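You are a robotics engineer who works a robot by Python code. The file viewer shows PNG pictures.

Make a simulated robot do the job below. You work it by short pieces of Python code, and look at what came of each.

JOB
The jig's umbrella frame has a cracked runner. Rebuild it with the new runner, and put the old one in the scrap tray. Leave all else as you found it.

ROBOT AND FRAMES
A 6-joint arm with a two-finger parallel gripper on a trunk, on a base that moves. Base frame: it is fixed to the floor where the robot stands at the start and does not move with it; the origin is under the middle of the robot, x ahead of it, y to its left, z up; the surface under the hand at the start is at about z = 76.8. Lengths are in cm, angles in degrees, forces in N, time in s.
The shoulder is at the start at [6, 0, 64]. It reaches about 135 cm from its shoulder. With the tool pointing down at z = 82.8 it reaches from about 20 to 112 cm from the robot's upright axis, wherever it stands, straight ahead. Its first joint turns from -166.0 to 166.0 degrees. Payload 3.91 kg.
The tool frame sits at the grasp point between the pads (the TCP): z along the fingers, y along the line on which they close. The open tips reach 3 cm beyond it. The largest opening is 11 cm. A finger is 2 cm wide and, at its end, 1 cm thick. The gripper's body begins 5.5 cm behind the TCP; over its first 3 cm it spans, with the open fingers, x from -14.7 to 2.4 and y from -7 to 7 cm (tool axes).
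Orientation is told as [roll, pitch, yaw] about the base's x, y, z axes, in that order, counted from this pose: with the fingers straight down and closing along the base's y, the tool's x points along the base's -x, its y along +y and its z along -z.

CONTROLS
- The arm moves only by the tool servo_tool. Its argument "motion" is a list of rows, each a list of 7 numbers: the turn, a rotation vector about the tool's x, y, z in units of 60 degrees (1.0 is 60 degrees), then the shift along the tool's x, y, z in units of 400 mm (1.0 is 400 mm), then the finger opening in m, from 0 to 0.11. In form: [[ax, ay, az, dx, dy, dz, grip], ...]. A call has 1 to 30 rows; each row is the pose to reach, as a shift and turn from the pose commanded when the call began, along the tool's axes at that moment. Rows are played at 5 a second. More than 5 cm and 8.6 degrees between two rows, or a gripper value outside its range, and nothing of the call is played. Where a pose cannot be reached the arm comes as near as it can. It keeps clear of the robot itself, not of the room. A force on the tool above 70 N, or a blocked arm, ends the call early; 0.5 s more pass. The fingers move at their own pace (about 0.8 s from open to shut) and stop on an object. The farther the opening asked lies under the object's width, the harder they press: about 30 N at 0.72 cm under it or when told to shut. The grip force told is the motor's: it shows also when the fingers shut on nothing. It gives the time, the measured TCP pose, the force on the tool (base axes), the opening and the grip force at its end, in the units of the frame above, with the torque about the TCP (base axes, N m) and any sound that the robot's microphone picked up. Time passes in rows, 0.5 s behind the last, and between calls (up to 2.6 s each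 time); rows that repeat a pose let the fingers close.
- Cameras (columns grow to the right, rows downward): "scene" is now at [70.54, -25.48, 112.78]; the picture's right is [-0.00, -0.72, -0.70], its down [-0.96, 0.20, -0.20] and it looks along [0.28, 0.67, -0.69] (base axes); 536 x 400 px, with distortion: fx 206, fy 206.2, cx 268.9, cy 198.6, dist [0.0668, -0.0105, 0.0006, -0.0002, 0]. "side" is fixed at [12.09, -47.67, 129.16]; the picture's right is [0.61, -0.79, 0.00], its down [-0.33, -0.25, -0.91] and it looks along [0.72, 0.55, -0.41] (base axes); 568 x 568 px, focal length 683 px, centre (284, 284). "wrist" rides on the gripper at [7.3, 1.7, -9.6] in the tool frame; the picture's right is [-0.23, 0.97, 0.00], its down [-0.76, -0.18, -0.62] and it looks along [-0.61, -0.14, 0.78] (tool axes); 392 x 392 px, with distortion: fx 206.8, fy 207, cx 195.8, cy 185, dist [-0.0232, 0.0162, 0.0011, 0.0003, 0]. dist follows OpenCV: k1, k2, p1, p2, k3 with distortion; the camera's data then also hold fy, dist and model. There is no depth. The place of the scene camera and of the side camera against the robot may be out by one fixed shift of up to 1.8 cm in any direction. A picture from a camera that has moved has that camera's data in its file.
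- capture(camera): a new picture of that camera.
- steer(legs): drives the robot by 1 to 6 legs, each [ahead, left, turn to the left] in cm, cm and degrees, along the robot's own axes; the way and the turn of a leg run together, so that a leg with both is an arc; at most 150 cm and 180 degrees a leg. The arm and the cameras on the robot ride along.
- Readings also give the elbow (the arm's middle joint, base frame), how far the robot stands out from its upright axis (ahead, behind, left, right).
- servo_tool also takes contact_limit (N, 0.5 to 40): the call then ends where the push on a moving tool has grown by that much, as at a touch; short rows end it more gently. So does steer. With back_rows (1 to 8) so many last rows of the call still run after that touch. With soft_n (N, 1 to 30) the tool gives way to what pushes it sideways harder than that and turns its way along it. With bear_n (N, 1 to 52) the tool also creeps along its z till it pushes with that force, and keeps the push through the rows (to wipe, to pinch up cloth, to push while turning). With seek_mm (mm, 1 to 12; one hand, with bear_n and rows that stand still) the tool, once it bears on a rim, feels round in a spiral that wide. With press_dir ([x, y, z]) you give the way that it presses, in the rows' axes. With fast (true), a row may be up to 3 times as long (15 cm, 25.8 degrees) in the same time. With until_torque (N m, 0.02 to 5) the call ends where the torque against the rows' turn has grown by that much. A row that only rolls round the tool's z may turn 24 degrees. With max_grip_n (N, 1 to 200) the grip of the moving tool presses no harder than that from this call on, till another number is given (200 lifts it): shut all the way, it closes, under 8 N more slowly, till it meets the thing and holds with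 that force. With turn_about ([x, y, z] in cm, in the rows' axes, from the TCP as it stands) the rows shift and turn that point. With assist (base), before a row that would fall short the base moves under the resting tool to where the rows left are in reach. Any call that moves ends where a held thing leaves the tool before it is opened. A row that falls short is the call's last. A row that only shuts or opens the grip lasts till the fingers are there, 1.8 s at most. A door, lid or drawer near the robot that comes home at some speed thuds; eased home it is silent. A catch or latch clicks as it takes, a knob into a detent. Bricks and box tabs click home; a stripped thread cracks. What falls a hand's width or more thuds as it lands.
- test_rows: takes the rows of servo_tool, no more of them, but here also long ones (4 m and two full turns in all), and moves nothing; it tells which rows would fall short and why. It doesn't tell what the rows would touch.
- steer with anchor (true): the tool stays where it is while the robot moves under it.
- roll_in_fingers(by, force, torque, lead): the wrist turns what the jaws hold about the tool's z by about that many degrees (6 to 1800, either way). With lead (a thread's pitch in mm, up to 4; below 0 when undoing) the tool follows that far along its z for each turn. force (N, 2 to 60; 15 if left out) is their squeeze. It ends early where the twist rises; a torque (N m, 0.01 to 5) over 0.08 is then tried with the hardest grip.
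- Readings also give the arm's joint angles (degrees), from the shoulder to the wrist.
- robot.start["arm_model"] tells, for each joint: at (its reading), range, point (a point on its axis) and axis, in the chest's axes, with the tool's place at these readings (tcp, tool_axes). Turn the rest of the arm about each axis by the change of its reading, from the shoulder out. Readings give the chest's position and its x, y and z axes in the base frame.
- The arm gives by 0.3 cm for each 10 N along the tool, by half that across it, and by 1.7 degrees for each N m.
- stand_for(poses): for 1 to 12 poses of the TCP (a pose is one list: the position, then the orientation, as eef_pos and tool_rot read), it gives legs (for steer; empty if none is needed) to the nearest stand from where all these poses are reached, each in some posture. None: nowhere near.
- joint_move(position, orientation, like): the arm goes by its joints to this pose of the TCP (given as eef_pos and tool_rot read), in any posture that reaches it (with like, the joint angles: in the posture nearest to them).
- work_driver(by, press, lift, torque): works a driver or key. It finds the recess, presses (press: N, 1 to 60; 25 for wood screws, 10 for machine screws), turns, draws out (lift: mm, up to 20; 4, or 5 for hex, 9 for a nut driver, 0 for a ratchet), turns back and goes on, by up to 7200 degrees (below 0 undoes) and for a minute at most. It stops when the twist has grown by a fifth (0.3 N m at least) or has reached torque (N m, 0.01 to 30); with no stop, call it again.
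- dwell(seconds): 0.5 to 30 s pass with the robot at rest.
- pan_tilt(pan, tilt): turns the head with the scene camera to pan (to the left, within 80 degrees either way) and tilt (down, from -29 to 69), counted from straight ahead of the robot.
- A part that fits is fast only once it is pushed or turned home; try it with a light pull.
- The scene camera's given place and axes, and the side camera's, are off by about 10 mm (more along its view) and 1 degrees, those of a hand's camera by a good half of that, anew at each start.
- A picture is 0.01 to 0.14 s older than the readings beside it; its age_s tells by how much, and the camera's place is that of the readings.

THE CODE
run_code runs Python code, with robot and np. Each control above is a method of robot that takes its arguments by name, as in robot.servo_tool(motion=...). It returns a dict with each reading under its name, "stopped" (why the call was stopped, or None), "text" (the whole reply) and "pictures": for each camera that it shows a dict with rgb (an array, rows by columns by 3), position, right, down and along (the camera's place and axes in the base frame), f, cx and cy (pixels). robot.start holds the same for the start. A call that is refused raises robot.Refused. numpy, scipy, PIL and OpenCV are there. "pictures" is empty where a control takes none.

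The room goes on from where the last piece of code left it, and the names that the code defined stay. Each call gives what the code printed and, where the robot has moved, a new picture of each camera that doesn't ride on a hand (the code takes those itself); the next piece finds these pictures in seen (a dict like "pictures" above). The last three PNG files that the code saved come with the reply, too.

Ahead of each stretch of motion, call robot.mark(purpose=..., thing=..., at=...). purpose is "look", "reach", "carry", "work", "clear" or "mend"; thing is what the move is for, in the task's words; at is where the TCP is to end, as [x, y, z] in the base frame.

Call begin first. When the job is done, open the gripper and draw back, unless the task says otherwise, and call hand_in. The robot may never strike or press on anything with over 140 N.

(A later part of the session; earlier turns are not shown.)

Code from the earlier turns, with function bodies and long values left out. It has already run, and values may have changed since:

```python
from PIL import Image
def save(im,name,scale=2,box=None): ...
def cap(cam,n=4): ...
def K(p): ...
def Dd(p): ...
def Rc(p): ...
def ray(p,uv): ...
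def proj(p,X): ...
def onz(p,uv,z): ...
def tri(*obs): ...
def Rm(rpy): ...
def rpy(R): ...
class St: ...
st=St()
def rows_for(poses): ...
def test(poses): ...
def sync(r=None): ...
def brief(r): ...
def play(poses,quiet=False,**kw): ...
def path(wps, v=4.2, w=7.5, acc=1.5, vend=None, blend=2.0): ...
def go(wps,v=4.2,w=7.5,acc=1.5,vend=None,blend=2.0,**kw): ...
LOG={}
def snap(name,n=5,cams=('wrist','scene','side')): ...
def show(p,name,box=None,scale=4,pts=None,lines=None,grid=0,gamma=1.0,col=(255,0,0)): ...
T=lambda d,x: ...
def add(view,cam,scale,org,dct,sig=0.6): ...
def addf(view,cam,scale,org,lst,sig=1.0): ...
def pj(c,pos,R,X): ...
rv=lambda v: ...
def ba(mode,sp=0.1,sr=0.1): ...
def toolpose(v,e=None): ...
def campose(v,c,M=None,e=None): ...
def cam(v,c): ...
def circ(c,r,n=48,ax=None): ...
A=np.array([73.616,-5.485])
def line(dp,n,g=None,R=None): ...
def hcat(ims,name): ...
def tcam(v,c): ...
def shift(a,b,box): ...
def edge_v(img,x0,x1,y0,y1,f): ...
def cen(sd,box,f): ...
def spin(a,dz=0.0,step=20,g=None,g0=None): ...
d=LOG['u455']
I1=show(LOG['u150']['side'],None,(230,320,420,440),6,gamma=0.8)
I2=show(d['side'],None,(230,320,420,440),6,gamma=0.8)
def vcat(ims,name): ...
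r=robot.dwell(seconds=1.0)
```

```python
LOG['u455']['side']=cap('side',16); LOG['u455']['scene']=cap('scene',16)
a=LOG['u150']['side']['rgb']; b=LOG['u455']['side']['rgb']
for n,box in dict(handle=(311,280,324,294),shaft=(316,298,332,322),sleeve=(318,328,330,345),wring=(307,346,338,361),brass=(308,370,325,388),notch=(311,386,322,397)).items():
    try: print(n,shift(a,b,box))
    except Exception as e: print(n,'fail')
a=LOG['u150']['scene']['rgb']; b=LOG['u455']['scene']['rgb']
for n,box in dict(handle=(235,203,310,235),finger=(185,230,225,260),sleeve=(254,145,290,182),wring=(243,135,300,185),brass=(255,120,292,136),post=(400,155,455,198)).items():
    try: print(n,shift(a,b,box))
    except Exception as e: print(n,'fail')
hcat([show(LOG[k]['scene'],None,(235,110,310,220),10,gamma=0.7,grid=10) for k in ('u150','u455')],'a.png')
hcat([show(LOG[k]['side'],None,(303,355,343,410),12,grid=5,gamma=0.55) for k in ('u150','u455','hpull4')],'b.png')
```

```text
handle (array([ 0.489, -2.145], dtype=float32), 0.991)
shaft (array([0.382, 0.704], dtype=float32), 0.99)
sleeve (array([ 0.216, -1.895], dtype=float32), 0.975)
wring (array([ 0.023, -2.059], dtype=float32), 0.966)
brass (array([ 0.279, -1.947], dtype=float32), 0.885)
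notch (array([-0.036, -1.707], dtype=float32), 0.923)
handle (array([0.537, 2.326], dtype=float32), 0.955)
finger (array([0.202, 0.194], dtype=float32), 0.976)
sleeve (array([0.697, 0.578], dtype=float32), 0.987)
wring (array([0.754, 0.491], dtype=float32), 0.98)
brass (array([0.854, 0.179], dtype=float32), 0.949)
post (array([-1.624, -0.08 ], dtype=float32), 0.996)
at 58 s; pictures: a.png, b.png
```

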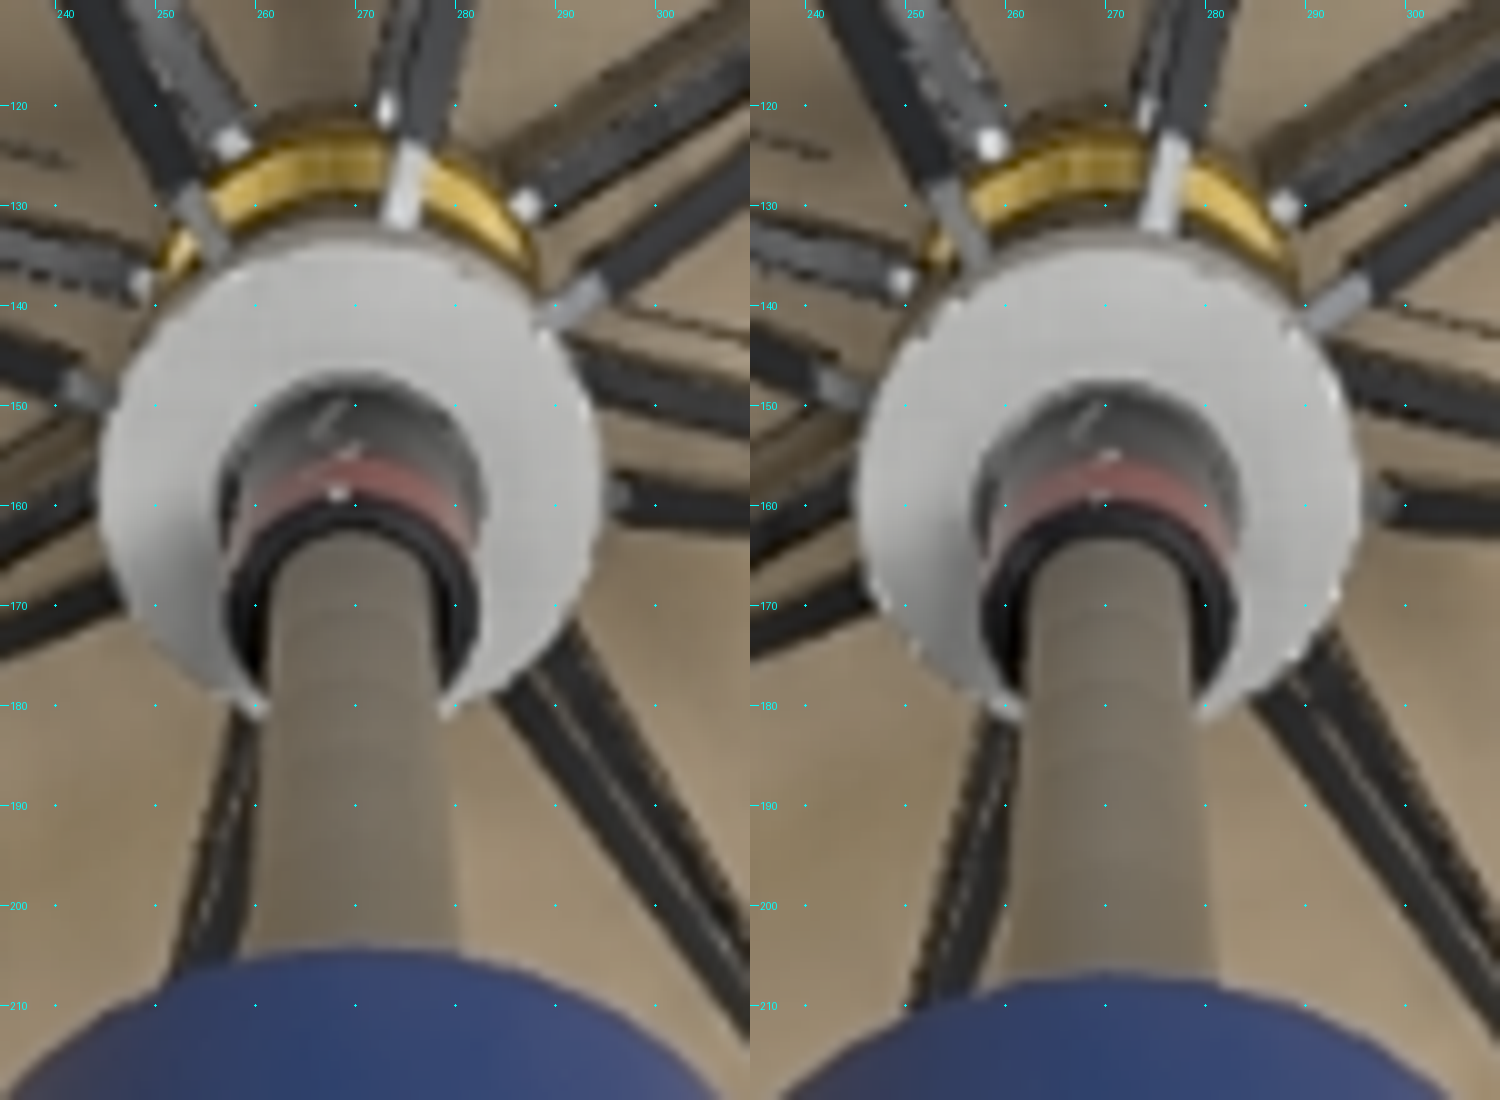

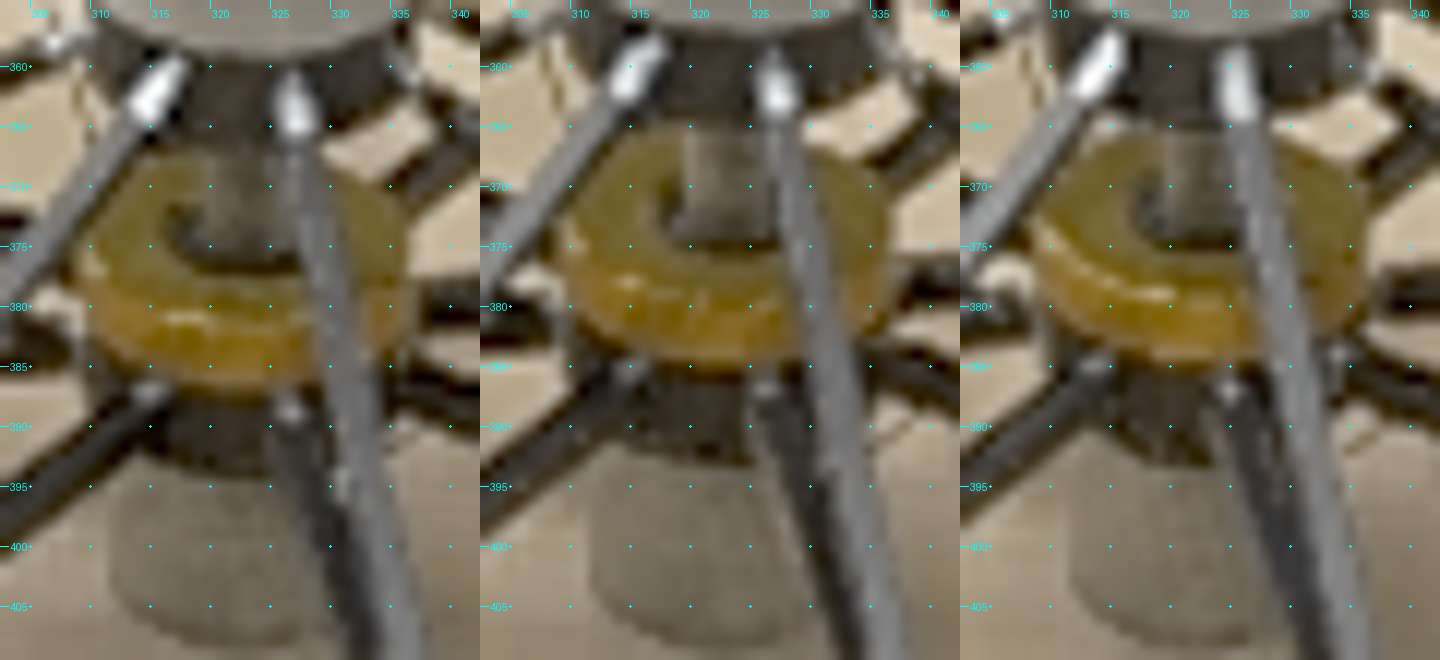

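```python
robot.mark(purpose='work',thing='handle (draw it off the shaft)',at=[*A,99.0])
r=play(line((-0.1,0.06,0.6),5)+[(st.p+[-0.1,0.06,0.6],st.R,0.0)]*3)
d=snap('u455up',8)
hcat([show(LOG[k]['side'],None,(303,265,343,410),7,grid=5,gamma=0.6) for k in ('u150','u455','u455up')],'a.png')
```

```text
t 60.1 pos [73.66, -5.39, 98.84] rot [-0.1, 0.4, 150.2] F [-0.3, -0.3, -2.1] T [-0.03, 0.0, 0.0] gap 2.88 gf 30.0 stop None
   | mean force: [-0.16, 0.25, -2.38]
   | joints allow a turn about the tool's z of: [320.0, -10.0]
at 60 s; pictures: scene, side, a.png
```

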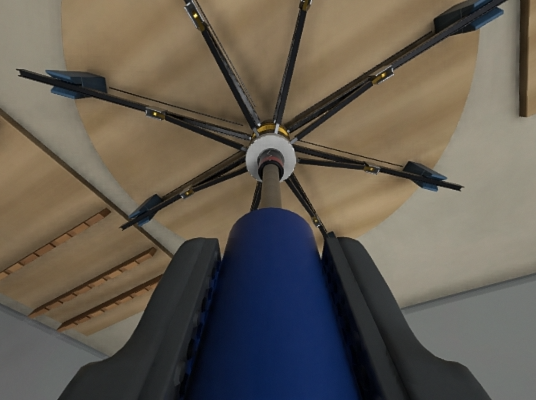

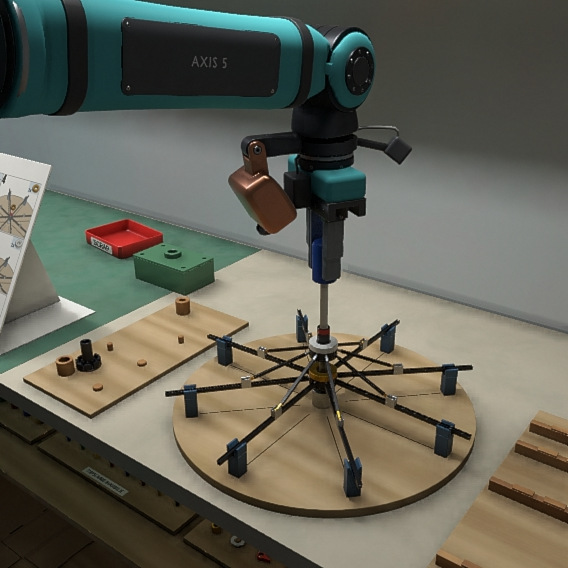

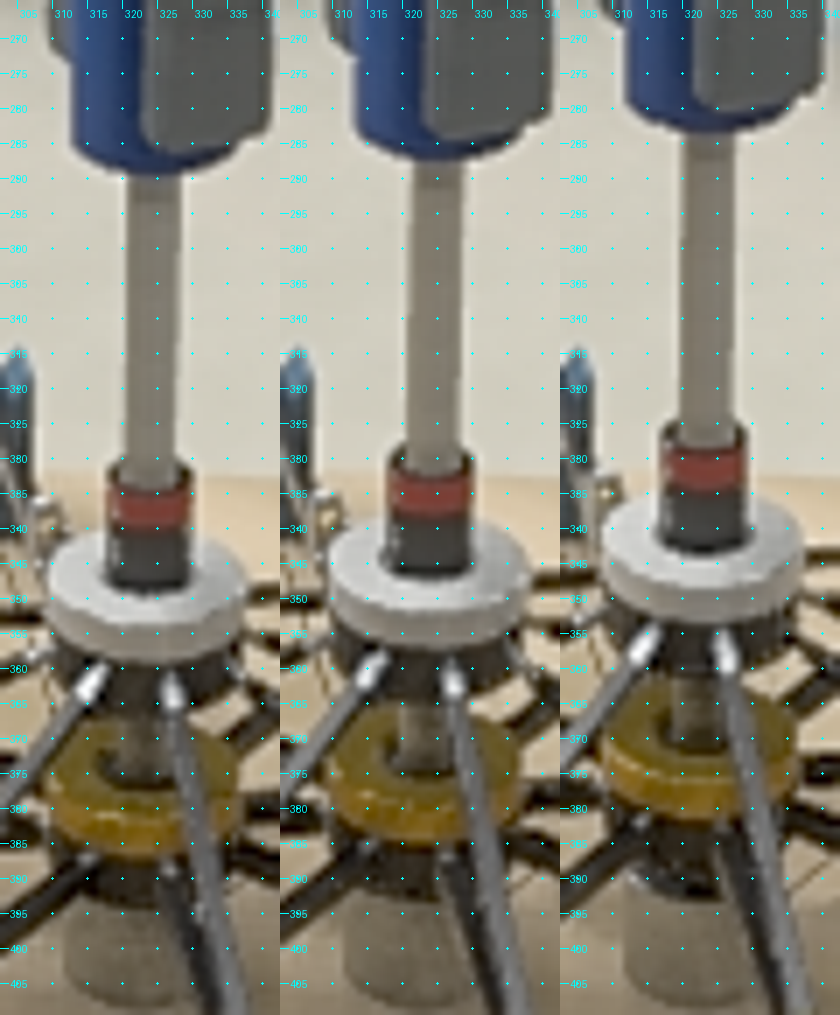

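```python
robot.mark(purpose='mend',thing='umbrella frame (set it back in the jig, grip the handle anew)',at=[*A,98.0])
print(st.p)
tgt=np.array([*A,97.85])
r=play(line(tgt-st.p,4))
ps=[(st.p,st.R,0.042)]+spin(-150,g=0.042)
r=play(ps)
d=snap('reg0',6)
r=play([(st.p,st.R,0.0)])
d=snap('reg1',6)
robot.mark(purpose='work',thing='handle (pull it off the shaft)',at=[*A,98.5])
for i in range(6):
    r=play([(st.p+[0,0,0.1],st.R,0.0)]*3)
    if 'heard' in r['text']: break
d=snap('reg2',6)
hcat([show(LOG[k]['side'],None,(303,265,343,410),7,grid=5,gamma=0.6) for k in ('hhover','reg0','reg1','reg2')],'a.png')
```

```text
[73.516 -5.425 98.95 ]
t 61.2 pos [73.73, -5.46, 98.14] rot [0.0, 0.1, 150.1] F [-0.8, 0.9, 5.4] T [0.04, 0.19, -0.05] gap 2.88 gf 30.3 stop None
   | joints allow a turn about the tool's z of: [320.0, -10.0]
t 64.8 pos [73.73, -5.6, 97.94] rot [0.0, -0.2, 0.4] F [1.0, -0.2, 0.5] T [-0.02, -0.02, 0.0] gap 4.17 gf 0.1 stop None
   | joints allow a turn about the tool's z of: [170.0, -160.0]
t 65.6 pos [73.73, -5.62, 97.94] rot [0.0, -0.2, 0.1] F [-0.9, -0.1, 0.8] T [0.0, 0.0, 0.03] gap 2.89 gf 30.0 stop None
   | mean force: [0.05, 0.07, 0.31]
   | joints allow a turn about the tool's z of: [170.0, -160.0]
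t 66.3 pos [73.74, -5.43, 97.96] rot [0.0, -0.1, 0.1] F [-0.1, 0.8, -1.3] T [-0.03, -0.05, 0.02] gap 2.89 gf 29.9 stop None
   | mean force: [0.36, -0.45, -1.95]
   | joints allow a turn about the tool's z of: [170.0, -160.0]
t 67.0 pos [73.72, -5.52, 98.03] rot [0.0, -0.1, 0.0] F [0.5, 0.3, -2.3] T [-0.01, -0.02, 0.0] gap 2.89 gf 30.2 stop None
   | mean force: [0.08, -0.02, -1.76]
   | joints allow a turn about the tool's z of: [170.0, -160.0]
t 67.7 pos [73.74, -5.6, 98.15] rot [0.0, -0.1, 0.0] F [-0.1, 0.0, -2.4] T [-0.03, -0.02, -0.02] gap 2.89 gf 29.7 stop None
   | mean force: [0.15, 0.04, -1.98]
   | joints allow a turn about the tool's z of: [170.0, -160.0]
t 68.5 pos [73.68, -5.47, 98.23] rot [0.0, -0.1, 0.0] F [-0.1, 0.6, -1.8] T [-0.04, -0.01, -0.04] gap 2.89 gf 30.1 stop None
   | mean force: [0.14, 0.11, -2.19]
   | joints allow a turn about the tool's z of: [170.0, -160.0]
t 69.2 pos [73.71, -5.66, 98.32] rot [0.0, -0.1, 0.0] F [-0.2, 0.3, -3.1] T [0.0, 0.02, 0.01] gap 2.89 gf 30.0 stop None
   | mean force: [0.31, -0.13, -2.55]
   | joints allow a turn about the tool's z of: [170.0, -160.0]
t 69.9 pos [73.71, -5.66, 98.34] rot [0.0, -0.1, 0.0] F [-0.6, 1.3, -2.7] T [-0.01, 0.01, -0.01] gap 2.89 gf 30.1 stop None
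   | mean force: [-0.12, 0.24, -2.7]
   | joints allow a turn about the tool's z of: [170.0, -160.0]
at 70 s; pictures: scene, side, a.png
```

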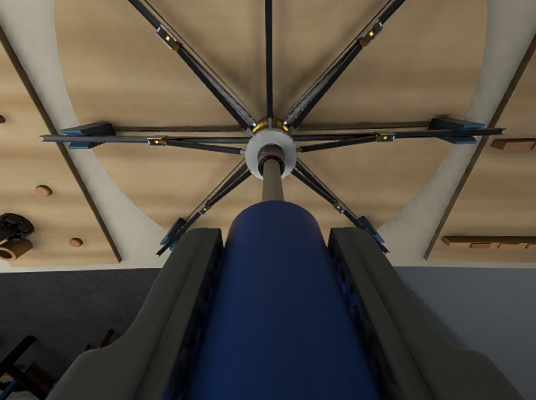

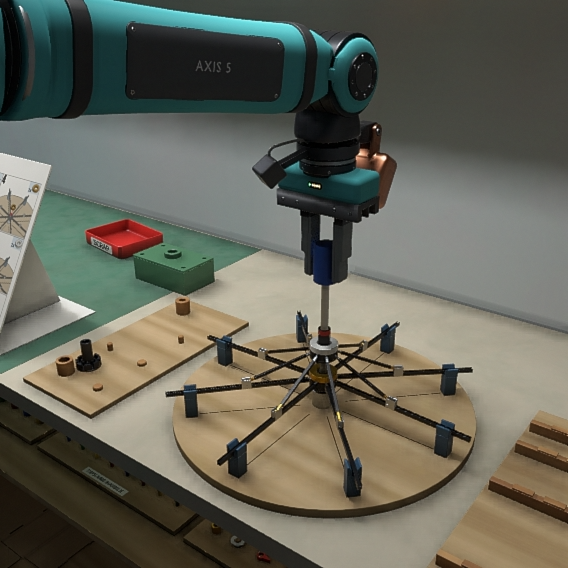

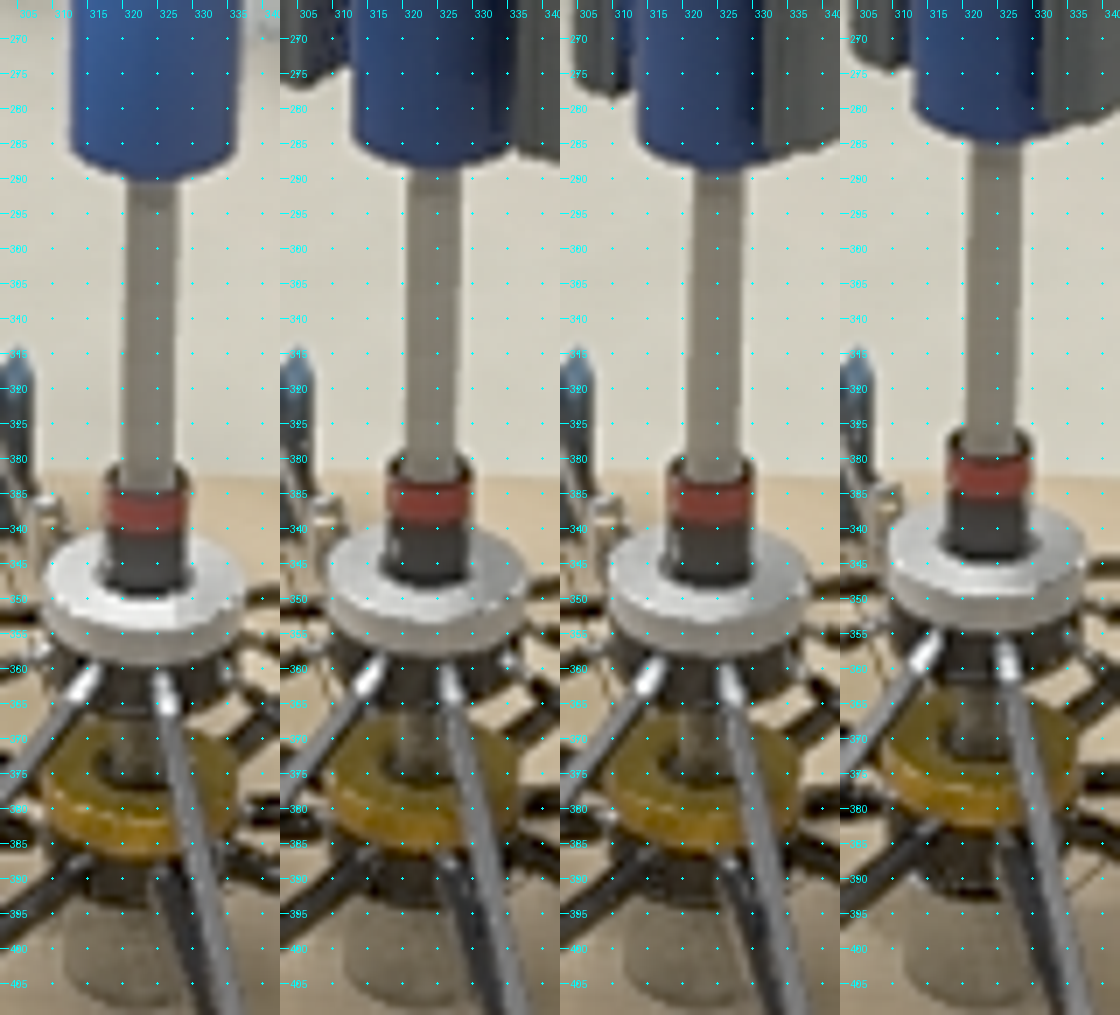

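```python
a=LOG['hhover']['side']['rgb']
bx=dict(handle=(311,280,324,294),sleeve=(318,328,330,345),wring=(307,346,338,361),brass=(308,372,325,389),ribroot=(305,386,320,398))
for k in ('hgrip','hpress','hturn','hpress2','u150','u150b','reg0','reg1','hpull2','hpull3','hturn2','hpull4','u455','u455up','reg2'):
    b=LOG[k]['side']['rgb']; out=[]
    for n,box in bx.items():
        best=None
        for o in (0,-2,-4,-6):
            try:
                s_,cc=shift(a,np.roll(b,-o,0),box); s_=s_+[0,o]
                if best is None or cc>best[1]: best=(s_,cc)
            except Exception: pass
        out.append('%s %5.2f %5.2f'%(n,*best[0]))
    print('%-8s'%k,' | '.join(out))
hcat([show(LOG[k]['side'],None,(303,340,343,410),12,grid=5,gamma=0.55) for k in ('hhover','u150b','reg0')],'a.png')
```

```text
hgrip    handle  0.67  0.18 | sleeve  0.30  0.05 | wring  0.26  0.16 | brass  0.01 -0.06 | ribroot  0.03 -0.01
hpress   handle -0.08  0.26 | sleeve -0.20  0.18 | wring -0.29  0.30 | brass -0.31  0.18 | ribroot -0.34  0.23
hturn    handle  0.34 -0.18 | sleeve  0.03  0.04 | wring  0.04  0.11 | brass -0.04  0.30 | ribroot  0.19  0.41
hpress2  handle -0.23  0.37 | sleeve  0.09 -0.04 | wring -0.13  0.23 | brass  0.12 -0.32 | ribroot -0.15 -0.58
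u150     handle  0.29 -0.46 | sleeve  0.38 -0.57 | wring  0.35 -0.43 | brass  0.55 -0.02 | ribroot  0.51  0.03
u150b    handle  0.32 -0.45 | sleeve  0.32 -0.53 | wring  0.23 -0.37 | brass  0.43  0.01 | ribroot  0.45 -0.01
reg0     handle  0.37 -1.45 | sleeve  0.37 -1.45 | wring  0.26 -1.22 | brass  0.55 -0.77 | ribroot  0.37 -0.66
reg1     handle  1.02 -1.25 | sleeve  0.70 -1.32 | wring  0.43 -1.20 | brass  0.67 -0.66 | ribroot  0.35 -0.67
hpull2   handle -0.21 -2.48 | sleeve -0.26 -2.35 | wring -0.42 -2.17 | brass -0.23 -2.27 | ribroot -0.29 -2.05
hpull3   handle  0.25 -3.92 | sleeve -0.05 -3.60 | wring -0.11 -3.45 | brass  0.13 -3.05 | ribroot -0.09 -2.53
hturn2   handle  0.18 -3.96 | sleeve  0.19 -3.61 | wring  0.17 -3.37 | brass  0.49 -2.96 | ribroot  0.31 -2.47
hpull4   handle -0.03 -2.19 | sleeve  0.10 -2.27 | wring -0.18 -2.15 | brass  0.22 -2.48 | ribroot -0.06 -2.39
u455     handle  0.72 -2.59 | sleeve  0.57 -2.50 | wring  0.43 -2.49 | brass  0.70 -1.95 | ribroot  0.50 -1.71
u455up   handle -0.62 -6.52 | sleeve -0.31 -6.29 | wring -0.39 -6.01 | brass -0.05 -5.45 | ribroot -0.34 -5.01
reg2     handle  0.57 -5.23 | sleeve  0.25 -5.05 | wring  0.23 -4.69 | brass  0.25 -4.14 | ribroot -0.21 -3.70
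at 70 s; pictures: a.png
```

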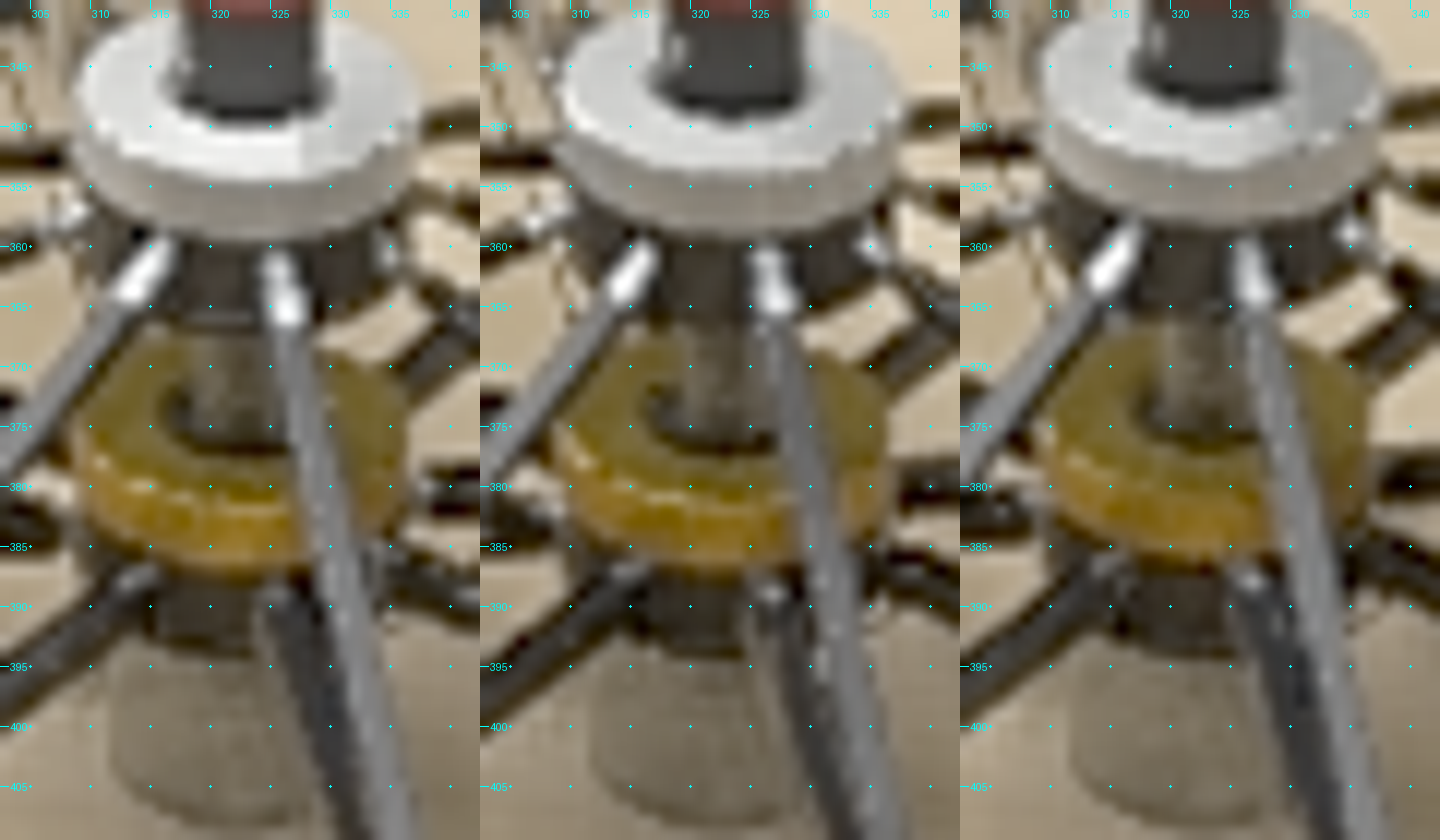

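```python
robot.mark(purpose='mend',thing='shaft (screw it back into the notch)',at=[*A,97.7])
r=play(line((0,0,-0.75),3))
r=play(spin(-160,dz=-0.07),until_torque=0.2)
d=snap('s160',6)
if not r['stopped']:
    r=play([(st.p,st.R,0.042)]+spin(312,g=0.042,dz=0.15))
    d=snap('s160b',8)
a=LOG['hhover']['side']['rgb']
def heights(ks):
  for k in ks:
    b=LOG[k]['side']['rgb']; out=[]
    for n,box in bx.items():
        best=None
        for o in (0,-2,-4,-6):
            try:
                s_,cc=shift(LOG['hhover']['side']['rgb'],np.roll(b,-o,0),box); s_=s_+[0,o]
                if best is None or cc>best[1]: best=(s_,cc)
            except Exception: pass
        out.append('%s %5.2f %5.2f'%(n,*best[0]) if best else n+' none')
    print('%-8s'%k,' | '.join(out))
heights([k for k in ('reg0','s160','s160b') if k in LOG])
hcat([show(LOG[k]['side'],None,(303,340,343,410),12,grid=5,gamma=0.55) for k in ('hhover','reg0',list(LOG)[-1])],'a.png')
```

```text
t 70.9 pos [73.81, -5.46, 97.84] rot [-0.1, -0.2, 0.1] F [-0.3, 0.2, 1.4] T [-0.09, 0.0, -0.01] gap 2.89 gf 30.2 stop None
   | joints allow a turn about the tool's z of: [170.0, -160.0]
t 73.5 pos [73.69, -5.61, 97.88] rot [-0.1, 0.1, -160.2] F [-0.1, 1.3, 2.9] T [0.26, 0.07, -0.01] gap 2.89 gf 29.6 stop None
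   | joints allow a turn about the tool's z of: [10.0, -320.0]
t 78.2 pos [73.71, -5.58, 97.93] rot [-0.1, 0.2, 152.4] F [-0.3, 0.9, 0.5] T [-0.02, -0.01, -0.01] gap 4.18 gf 0.2 stop None
   | joints allow a turn about the tool's z of: [330.0, -10.0]
reg0     handle  0.37 -1.45 | sleeve  0.37 -1.45 | wring  0.26 -1.22 | brass  0.55 -0.77 | ribroot  0.37 -0.66
s160     handle -0.06 -0.43 | sleeve  0.21 -0.74 | wring -0.10 -0.69 | brass  0.36 -0.73 | ribroot  0.36 -0.59
s160b    handle  0.34 -0.91 | sleeve  0.49 -0.95 | wring  0.36 -0.84 | brass  0.44 -0.80 | ribroot  0.32 -0.60
at 78 s; pictures: scene, side, a.png
```

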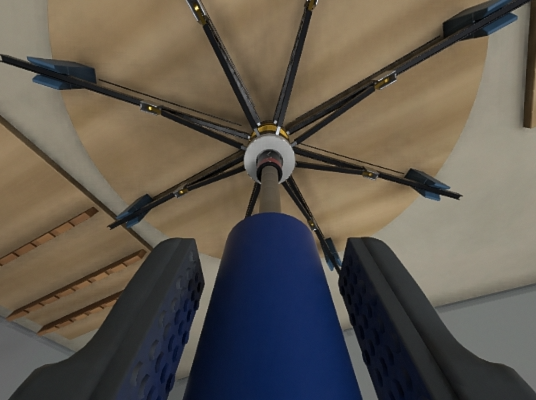

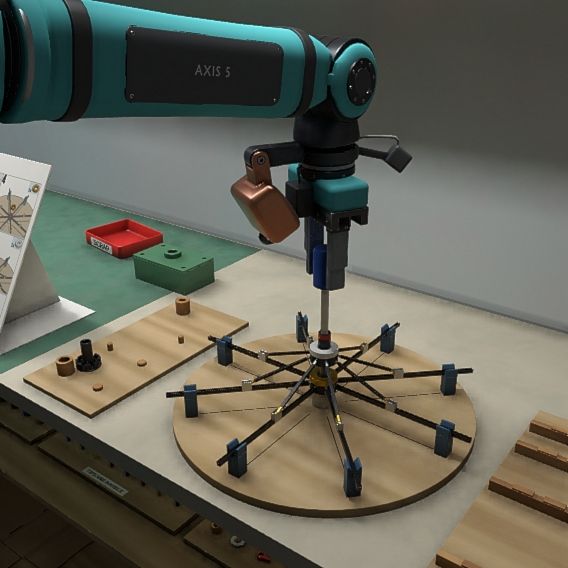

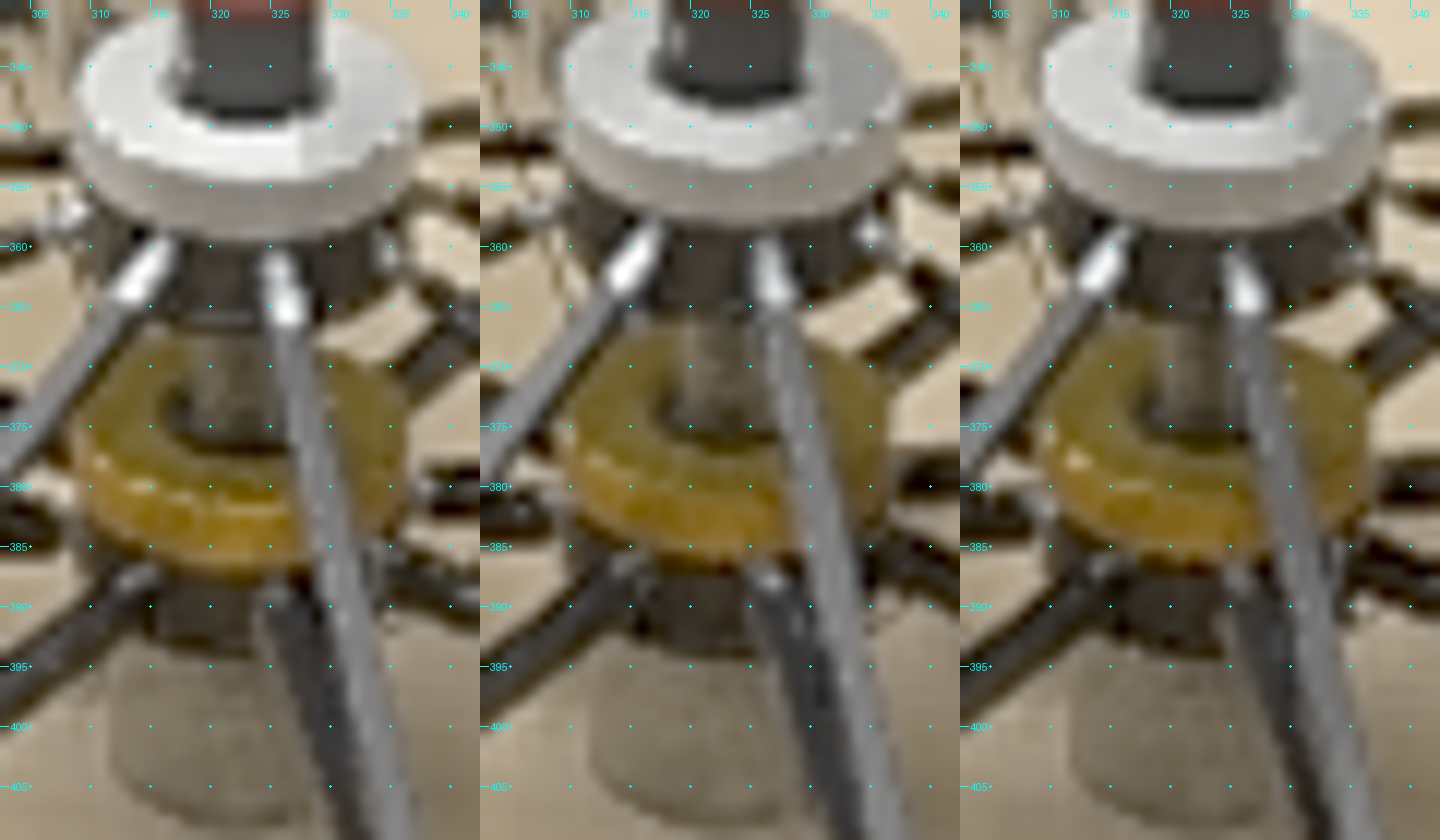

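```python
r=play([(st.p,st.R,0.0)])
r=play(spin(-270,dz=-0.2),until_torque=0.2)
if not r['stopped']:
    r=play([(st.p,rv([0,0,-3.0*(i+1)])@st.R,0.0) for i in range(10)],until_torque=0.12)
r=robot.dwell(seconds=0.5); brief(r); st.last=r
d=snap('s455',8)
heights(['s455'])
hcat([show(LOG[k]['side'],None,(303,340,343,410),12,grid=5,gamma=0.55) for k in ('hhover','reg0',list(LOG)[-1])],'a.png')
show(d['scene'],'b.png',scale=2.5,gamma=0.7)
```

```text
t 78.9 pos [73.68, -5.63, 97.92] rot [-0.1, 0.2, 152.4] F [-0.1, 0.8, 0.4] T [0.04, -0.01, 0.0] gap 2.9 gf 29.7 stop None
   | mean force: [-0.15, -0.03, 0.26]
   | joints allow a turn about the tool's z of: [330.0, -10.0]
t 82.7 pos [73.74, -5.51, 97.73] rot [0.1, 0.0, -118.1] F [-0.5, 0.7, 3.6] T [0.03, 0.04, 0.06] gap 2.9 gf 30.6 stop None
   | joints allow a turn about the tool's z of: [60.0, -280.0]
t 85.9 pos [73.78, -5.5, 97.73] rot [0.2, 0.1, -146.7] F [0.4, 0.4, 1.1] T [0.05, -0.04, 0.05] gap 2.9 gf 29.9 stop stopped in row 10: the torque grew by the amount asked; the commanded pose is now the measured one
   | joints allow a turn about the tool's z of: [30.0, -310.0]
   | stopped in row 10: the torque grew by the amount asked; the commanded pose is now the measured one
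t 86.4 pos [73.78, -5.5, 97.73] rot [0.2, 0.1, -146.7] F [-0.8, 0.5, -0.1] T [0.03, -0.09, 0.05] gap 2.9 gf 30.2 stop None
   | mean force: [0.26, 0.41, 0.76]
s455     handle  0.23  0.14 | sleeve  0.17 -0.08 | wring  0.17  0.06 | brass  0.36 -0.61 | ribroot  0.13 -0.55
at 86 s; pictures: scene, side, a.png, b.png
```

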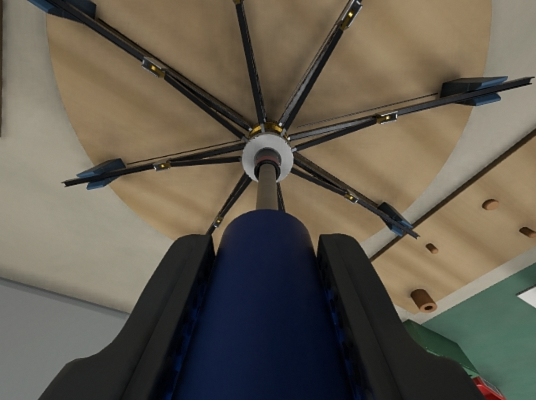

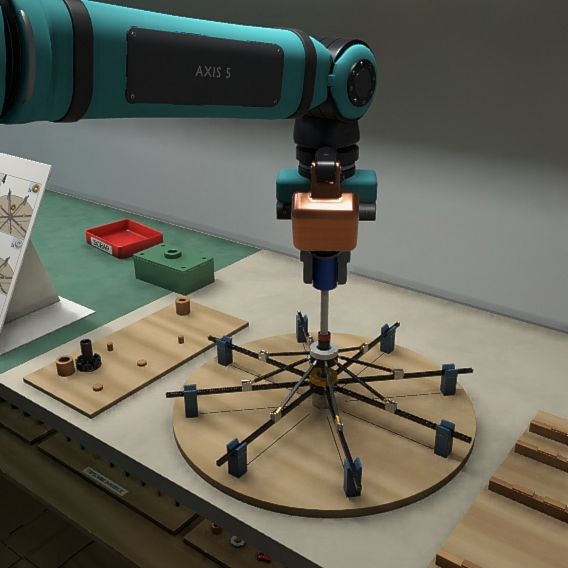

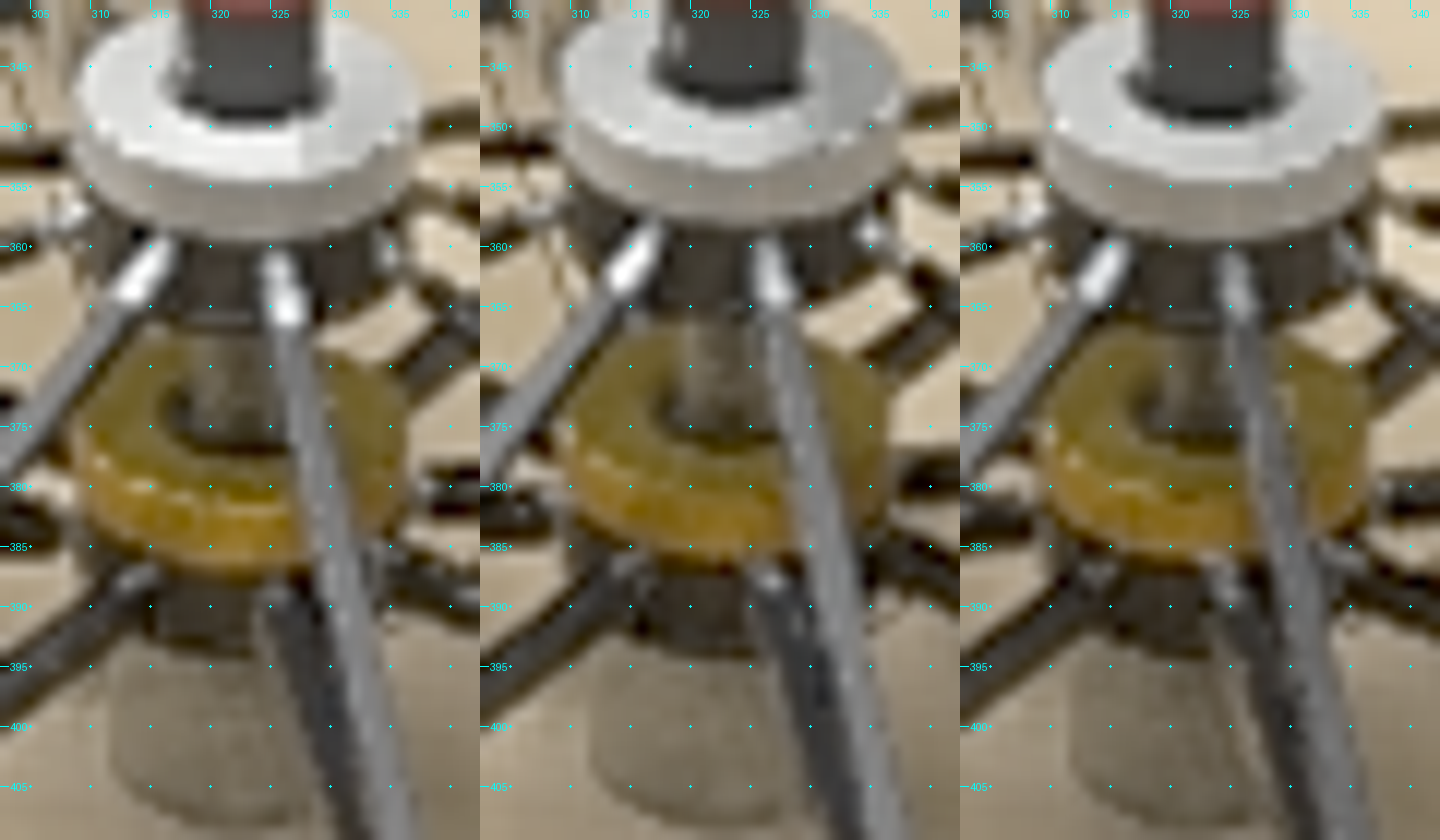

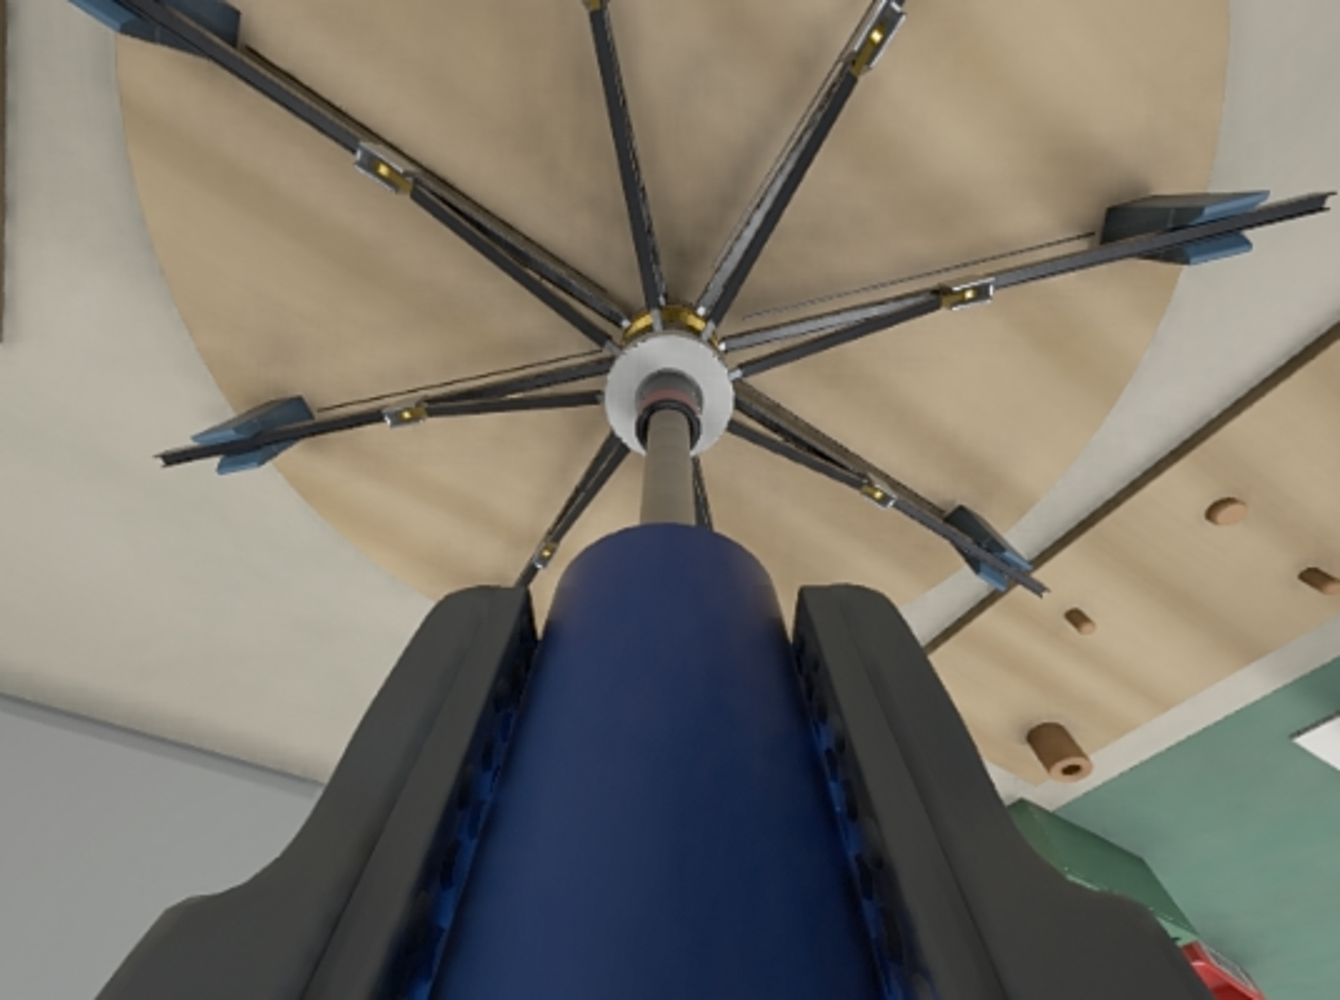

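```python
st.p=np.array([*A,97.70]); st.R=Rm((0,0,-146.5))
PV=np.array([*A,78.3]); p1=st.p.copy(); R1=st.R.copy(); ax=R1[:,0].copy()
def lean(th,dz=0.0): 
    Q=rv(ax*th); return (PV+Q@(p1-PV+[0,0,dz]),Q@R1,0.0)
print(lean(1)[0]-p1,R1[:,1])
robot.mark(purpose='work',thing='handle (lean the frame so that it binds in the socket, then pull)',at=lean(3)[0].tolist())
r=play([lean(0.3*(i+1)) for i in range(17)],contact_limit=3)
r=robot.dwell(seconds=0.5); brief(r); st.last=r
d=snap('lean1',6)
hcat([show(LOG[k]['side'],None,(150,220,500,520),2.2) for k in ('s455','lean1')],'a.png')
hcat([show(LOG[k]['side'],None,(298,275,348,410),7,grid=5,gamma=0.55) for k in ('s455','lean1')],'b.png')
```

```text
[ 0.187 -0.282 -0.003] [ 0.552 -0.834  0.   ]
t 90.1 pos [74.31, -6.77, 97.81] rot [-3.9, 0.2, -146.5] F [0.1, 0.7, 1.6] T [-0.04, -0.13, 0.04] gap 2.9 gf 30.2 stop stopped in row 16: the force on the tool changed by as much as was asked; the commanded pose now lies on the row's line, as far along as the tool got
   | joints allow a turn about the tool's z of: [30.0, -310.0]
   | heard: pop
   | stopped in row 16: the force on the tool changed by as much as was asked; the commanded pose now lies on the row's line, as far along as the tool got
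t 90.6 pos [74.34, -6.72, 97.81] rot [-3.8, 0.1, -146.7] F [-0.3, 0.3, 3.0] T [-0.13, -0.05, 0.06] gap 2.9 gf 30.1 stop None
   | mean force: [0.24, 0.45, 1.56]
at 91 s; pictures: scene, side, a.png, b.png
```

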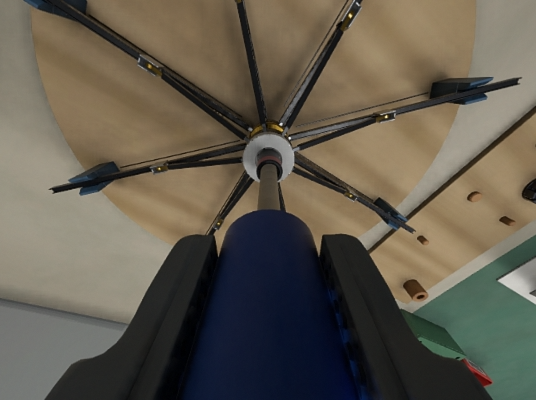

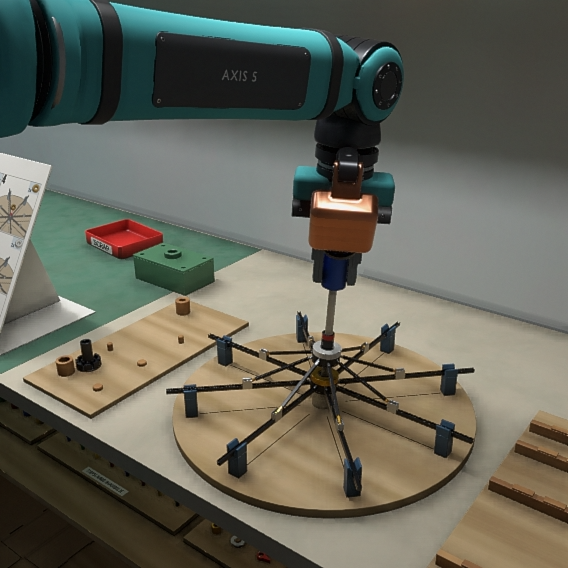

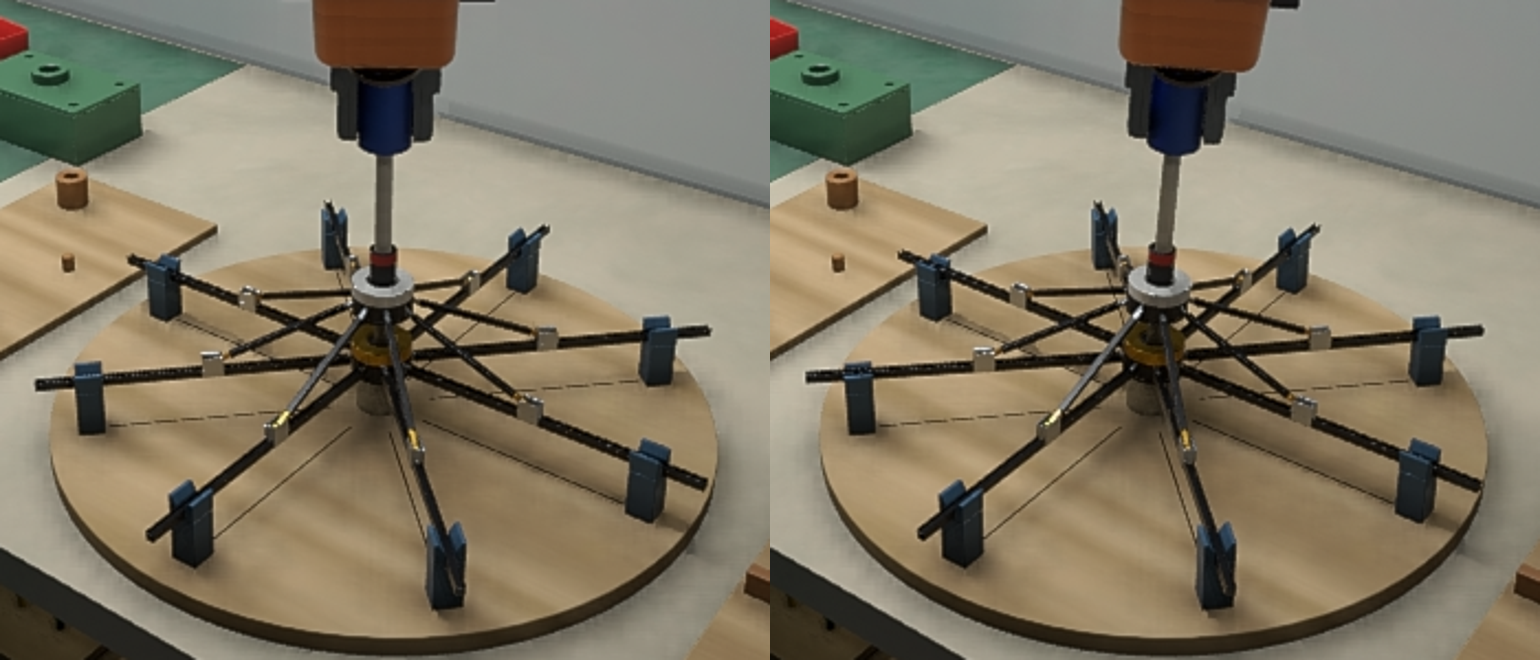

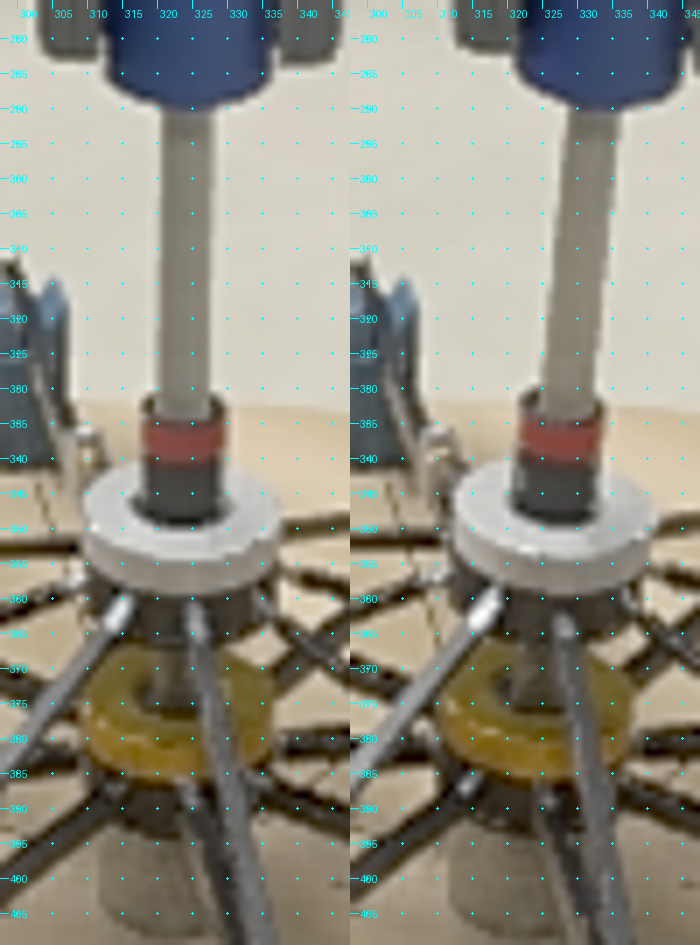

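```python
robot.mark(purpose='mend',thing='umbrella frame (stand it upright again)',at=[*A,97.7])
th=4.0
st.p,st.R,_=lean(th)
r=play([lean(th*(1-(i+1)/6)) for i in range(6)])
d=snap('upr',10)
heights(['s455','upr'])
hcat([show(LOG[k]['side'],None,(303,325,343,400),9,grid=5,gamma=0.6) for k in ('hhover','s455','lean1','upr')],'a.png')
hcat([show(LOG[k]['scene'],None,(235,110,305,200),7,gamma=0.7,grid=10) for k in ('s455','lean1','upr')],'b.png')
```

```text
t 92.2 pos [73.59, -5.54, 97.77] rot [-0.3, 0.3, -146.5] F [0.1, -0.6, 0.6] T [-0.14, -0.21, -0.01] gap 2.9 gf 30.3 stop None
   | joints allow a turn about the tool's z of: [30.0, -310.0]
s455     handle  0.23  0.14 | sleeve  0.17 -0.08 | wring  0.17  0.06 | brass  0.36 -0.61 | ribroot  0.13 -0.55
upr      handle  0.13  0.12 | sleeve -0.45 -0.18 | wring -0.47 -0.09 | brass -0.33 -0.76 | ribroot -0.49 -0.60
at 92 s; pictures: scene, side, a.png, b.png
```

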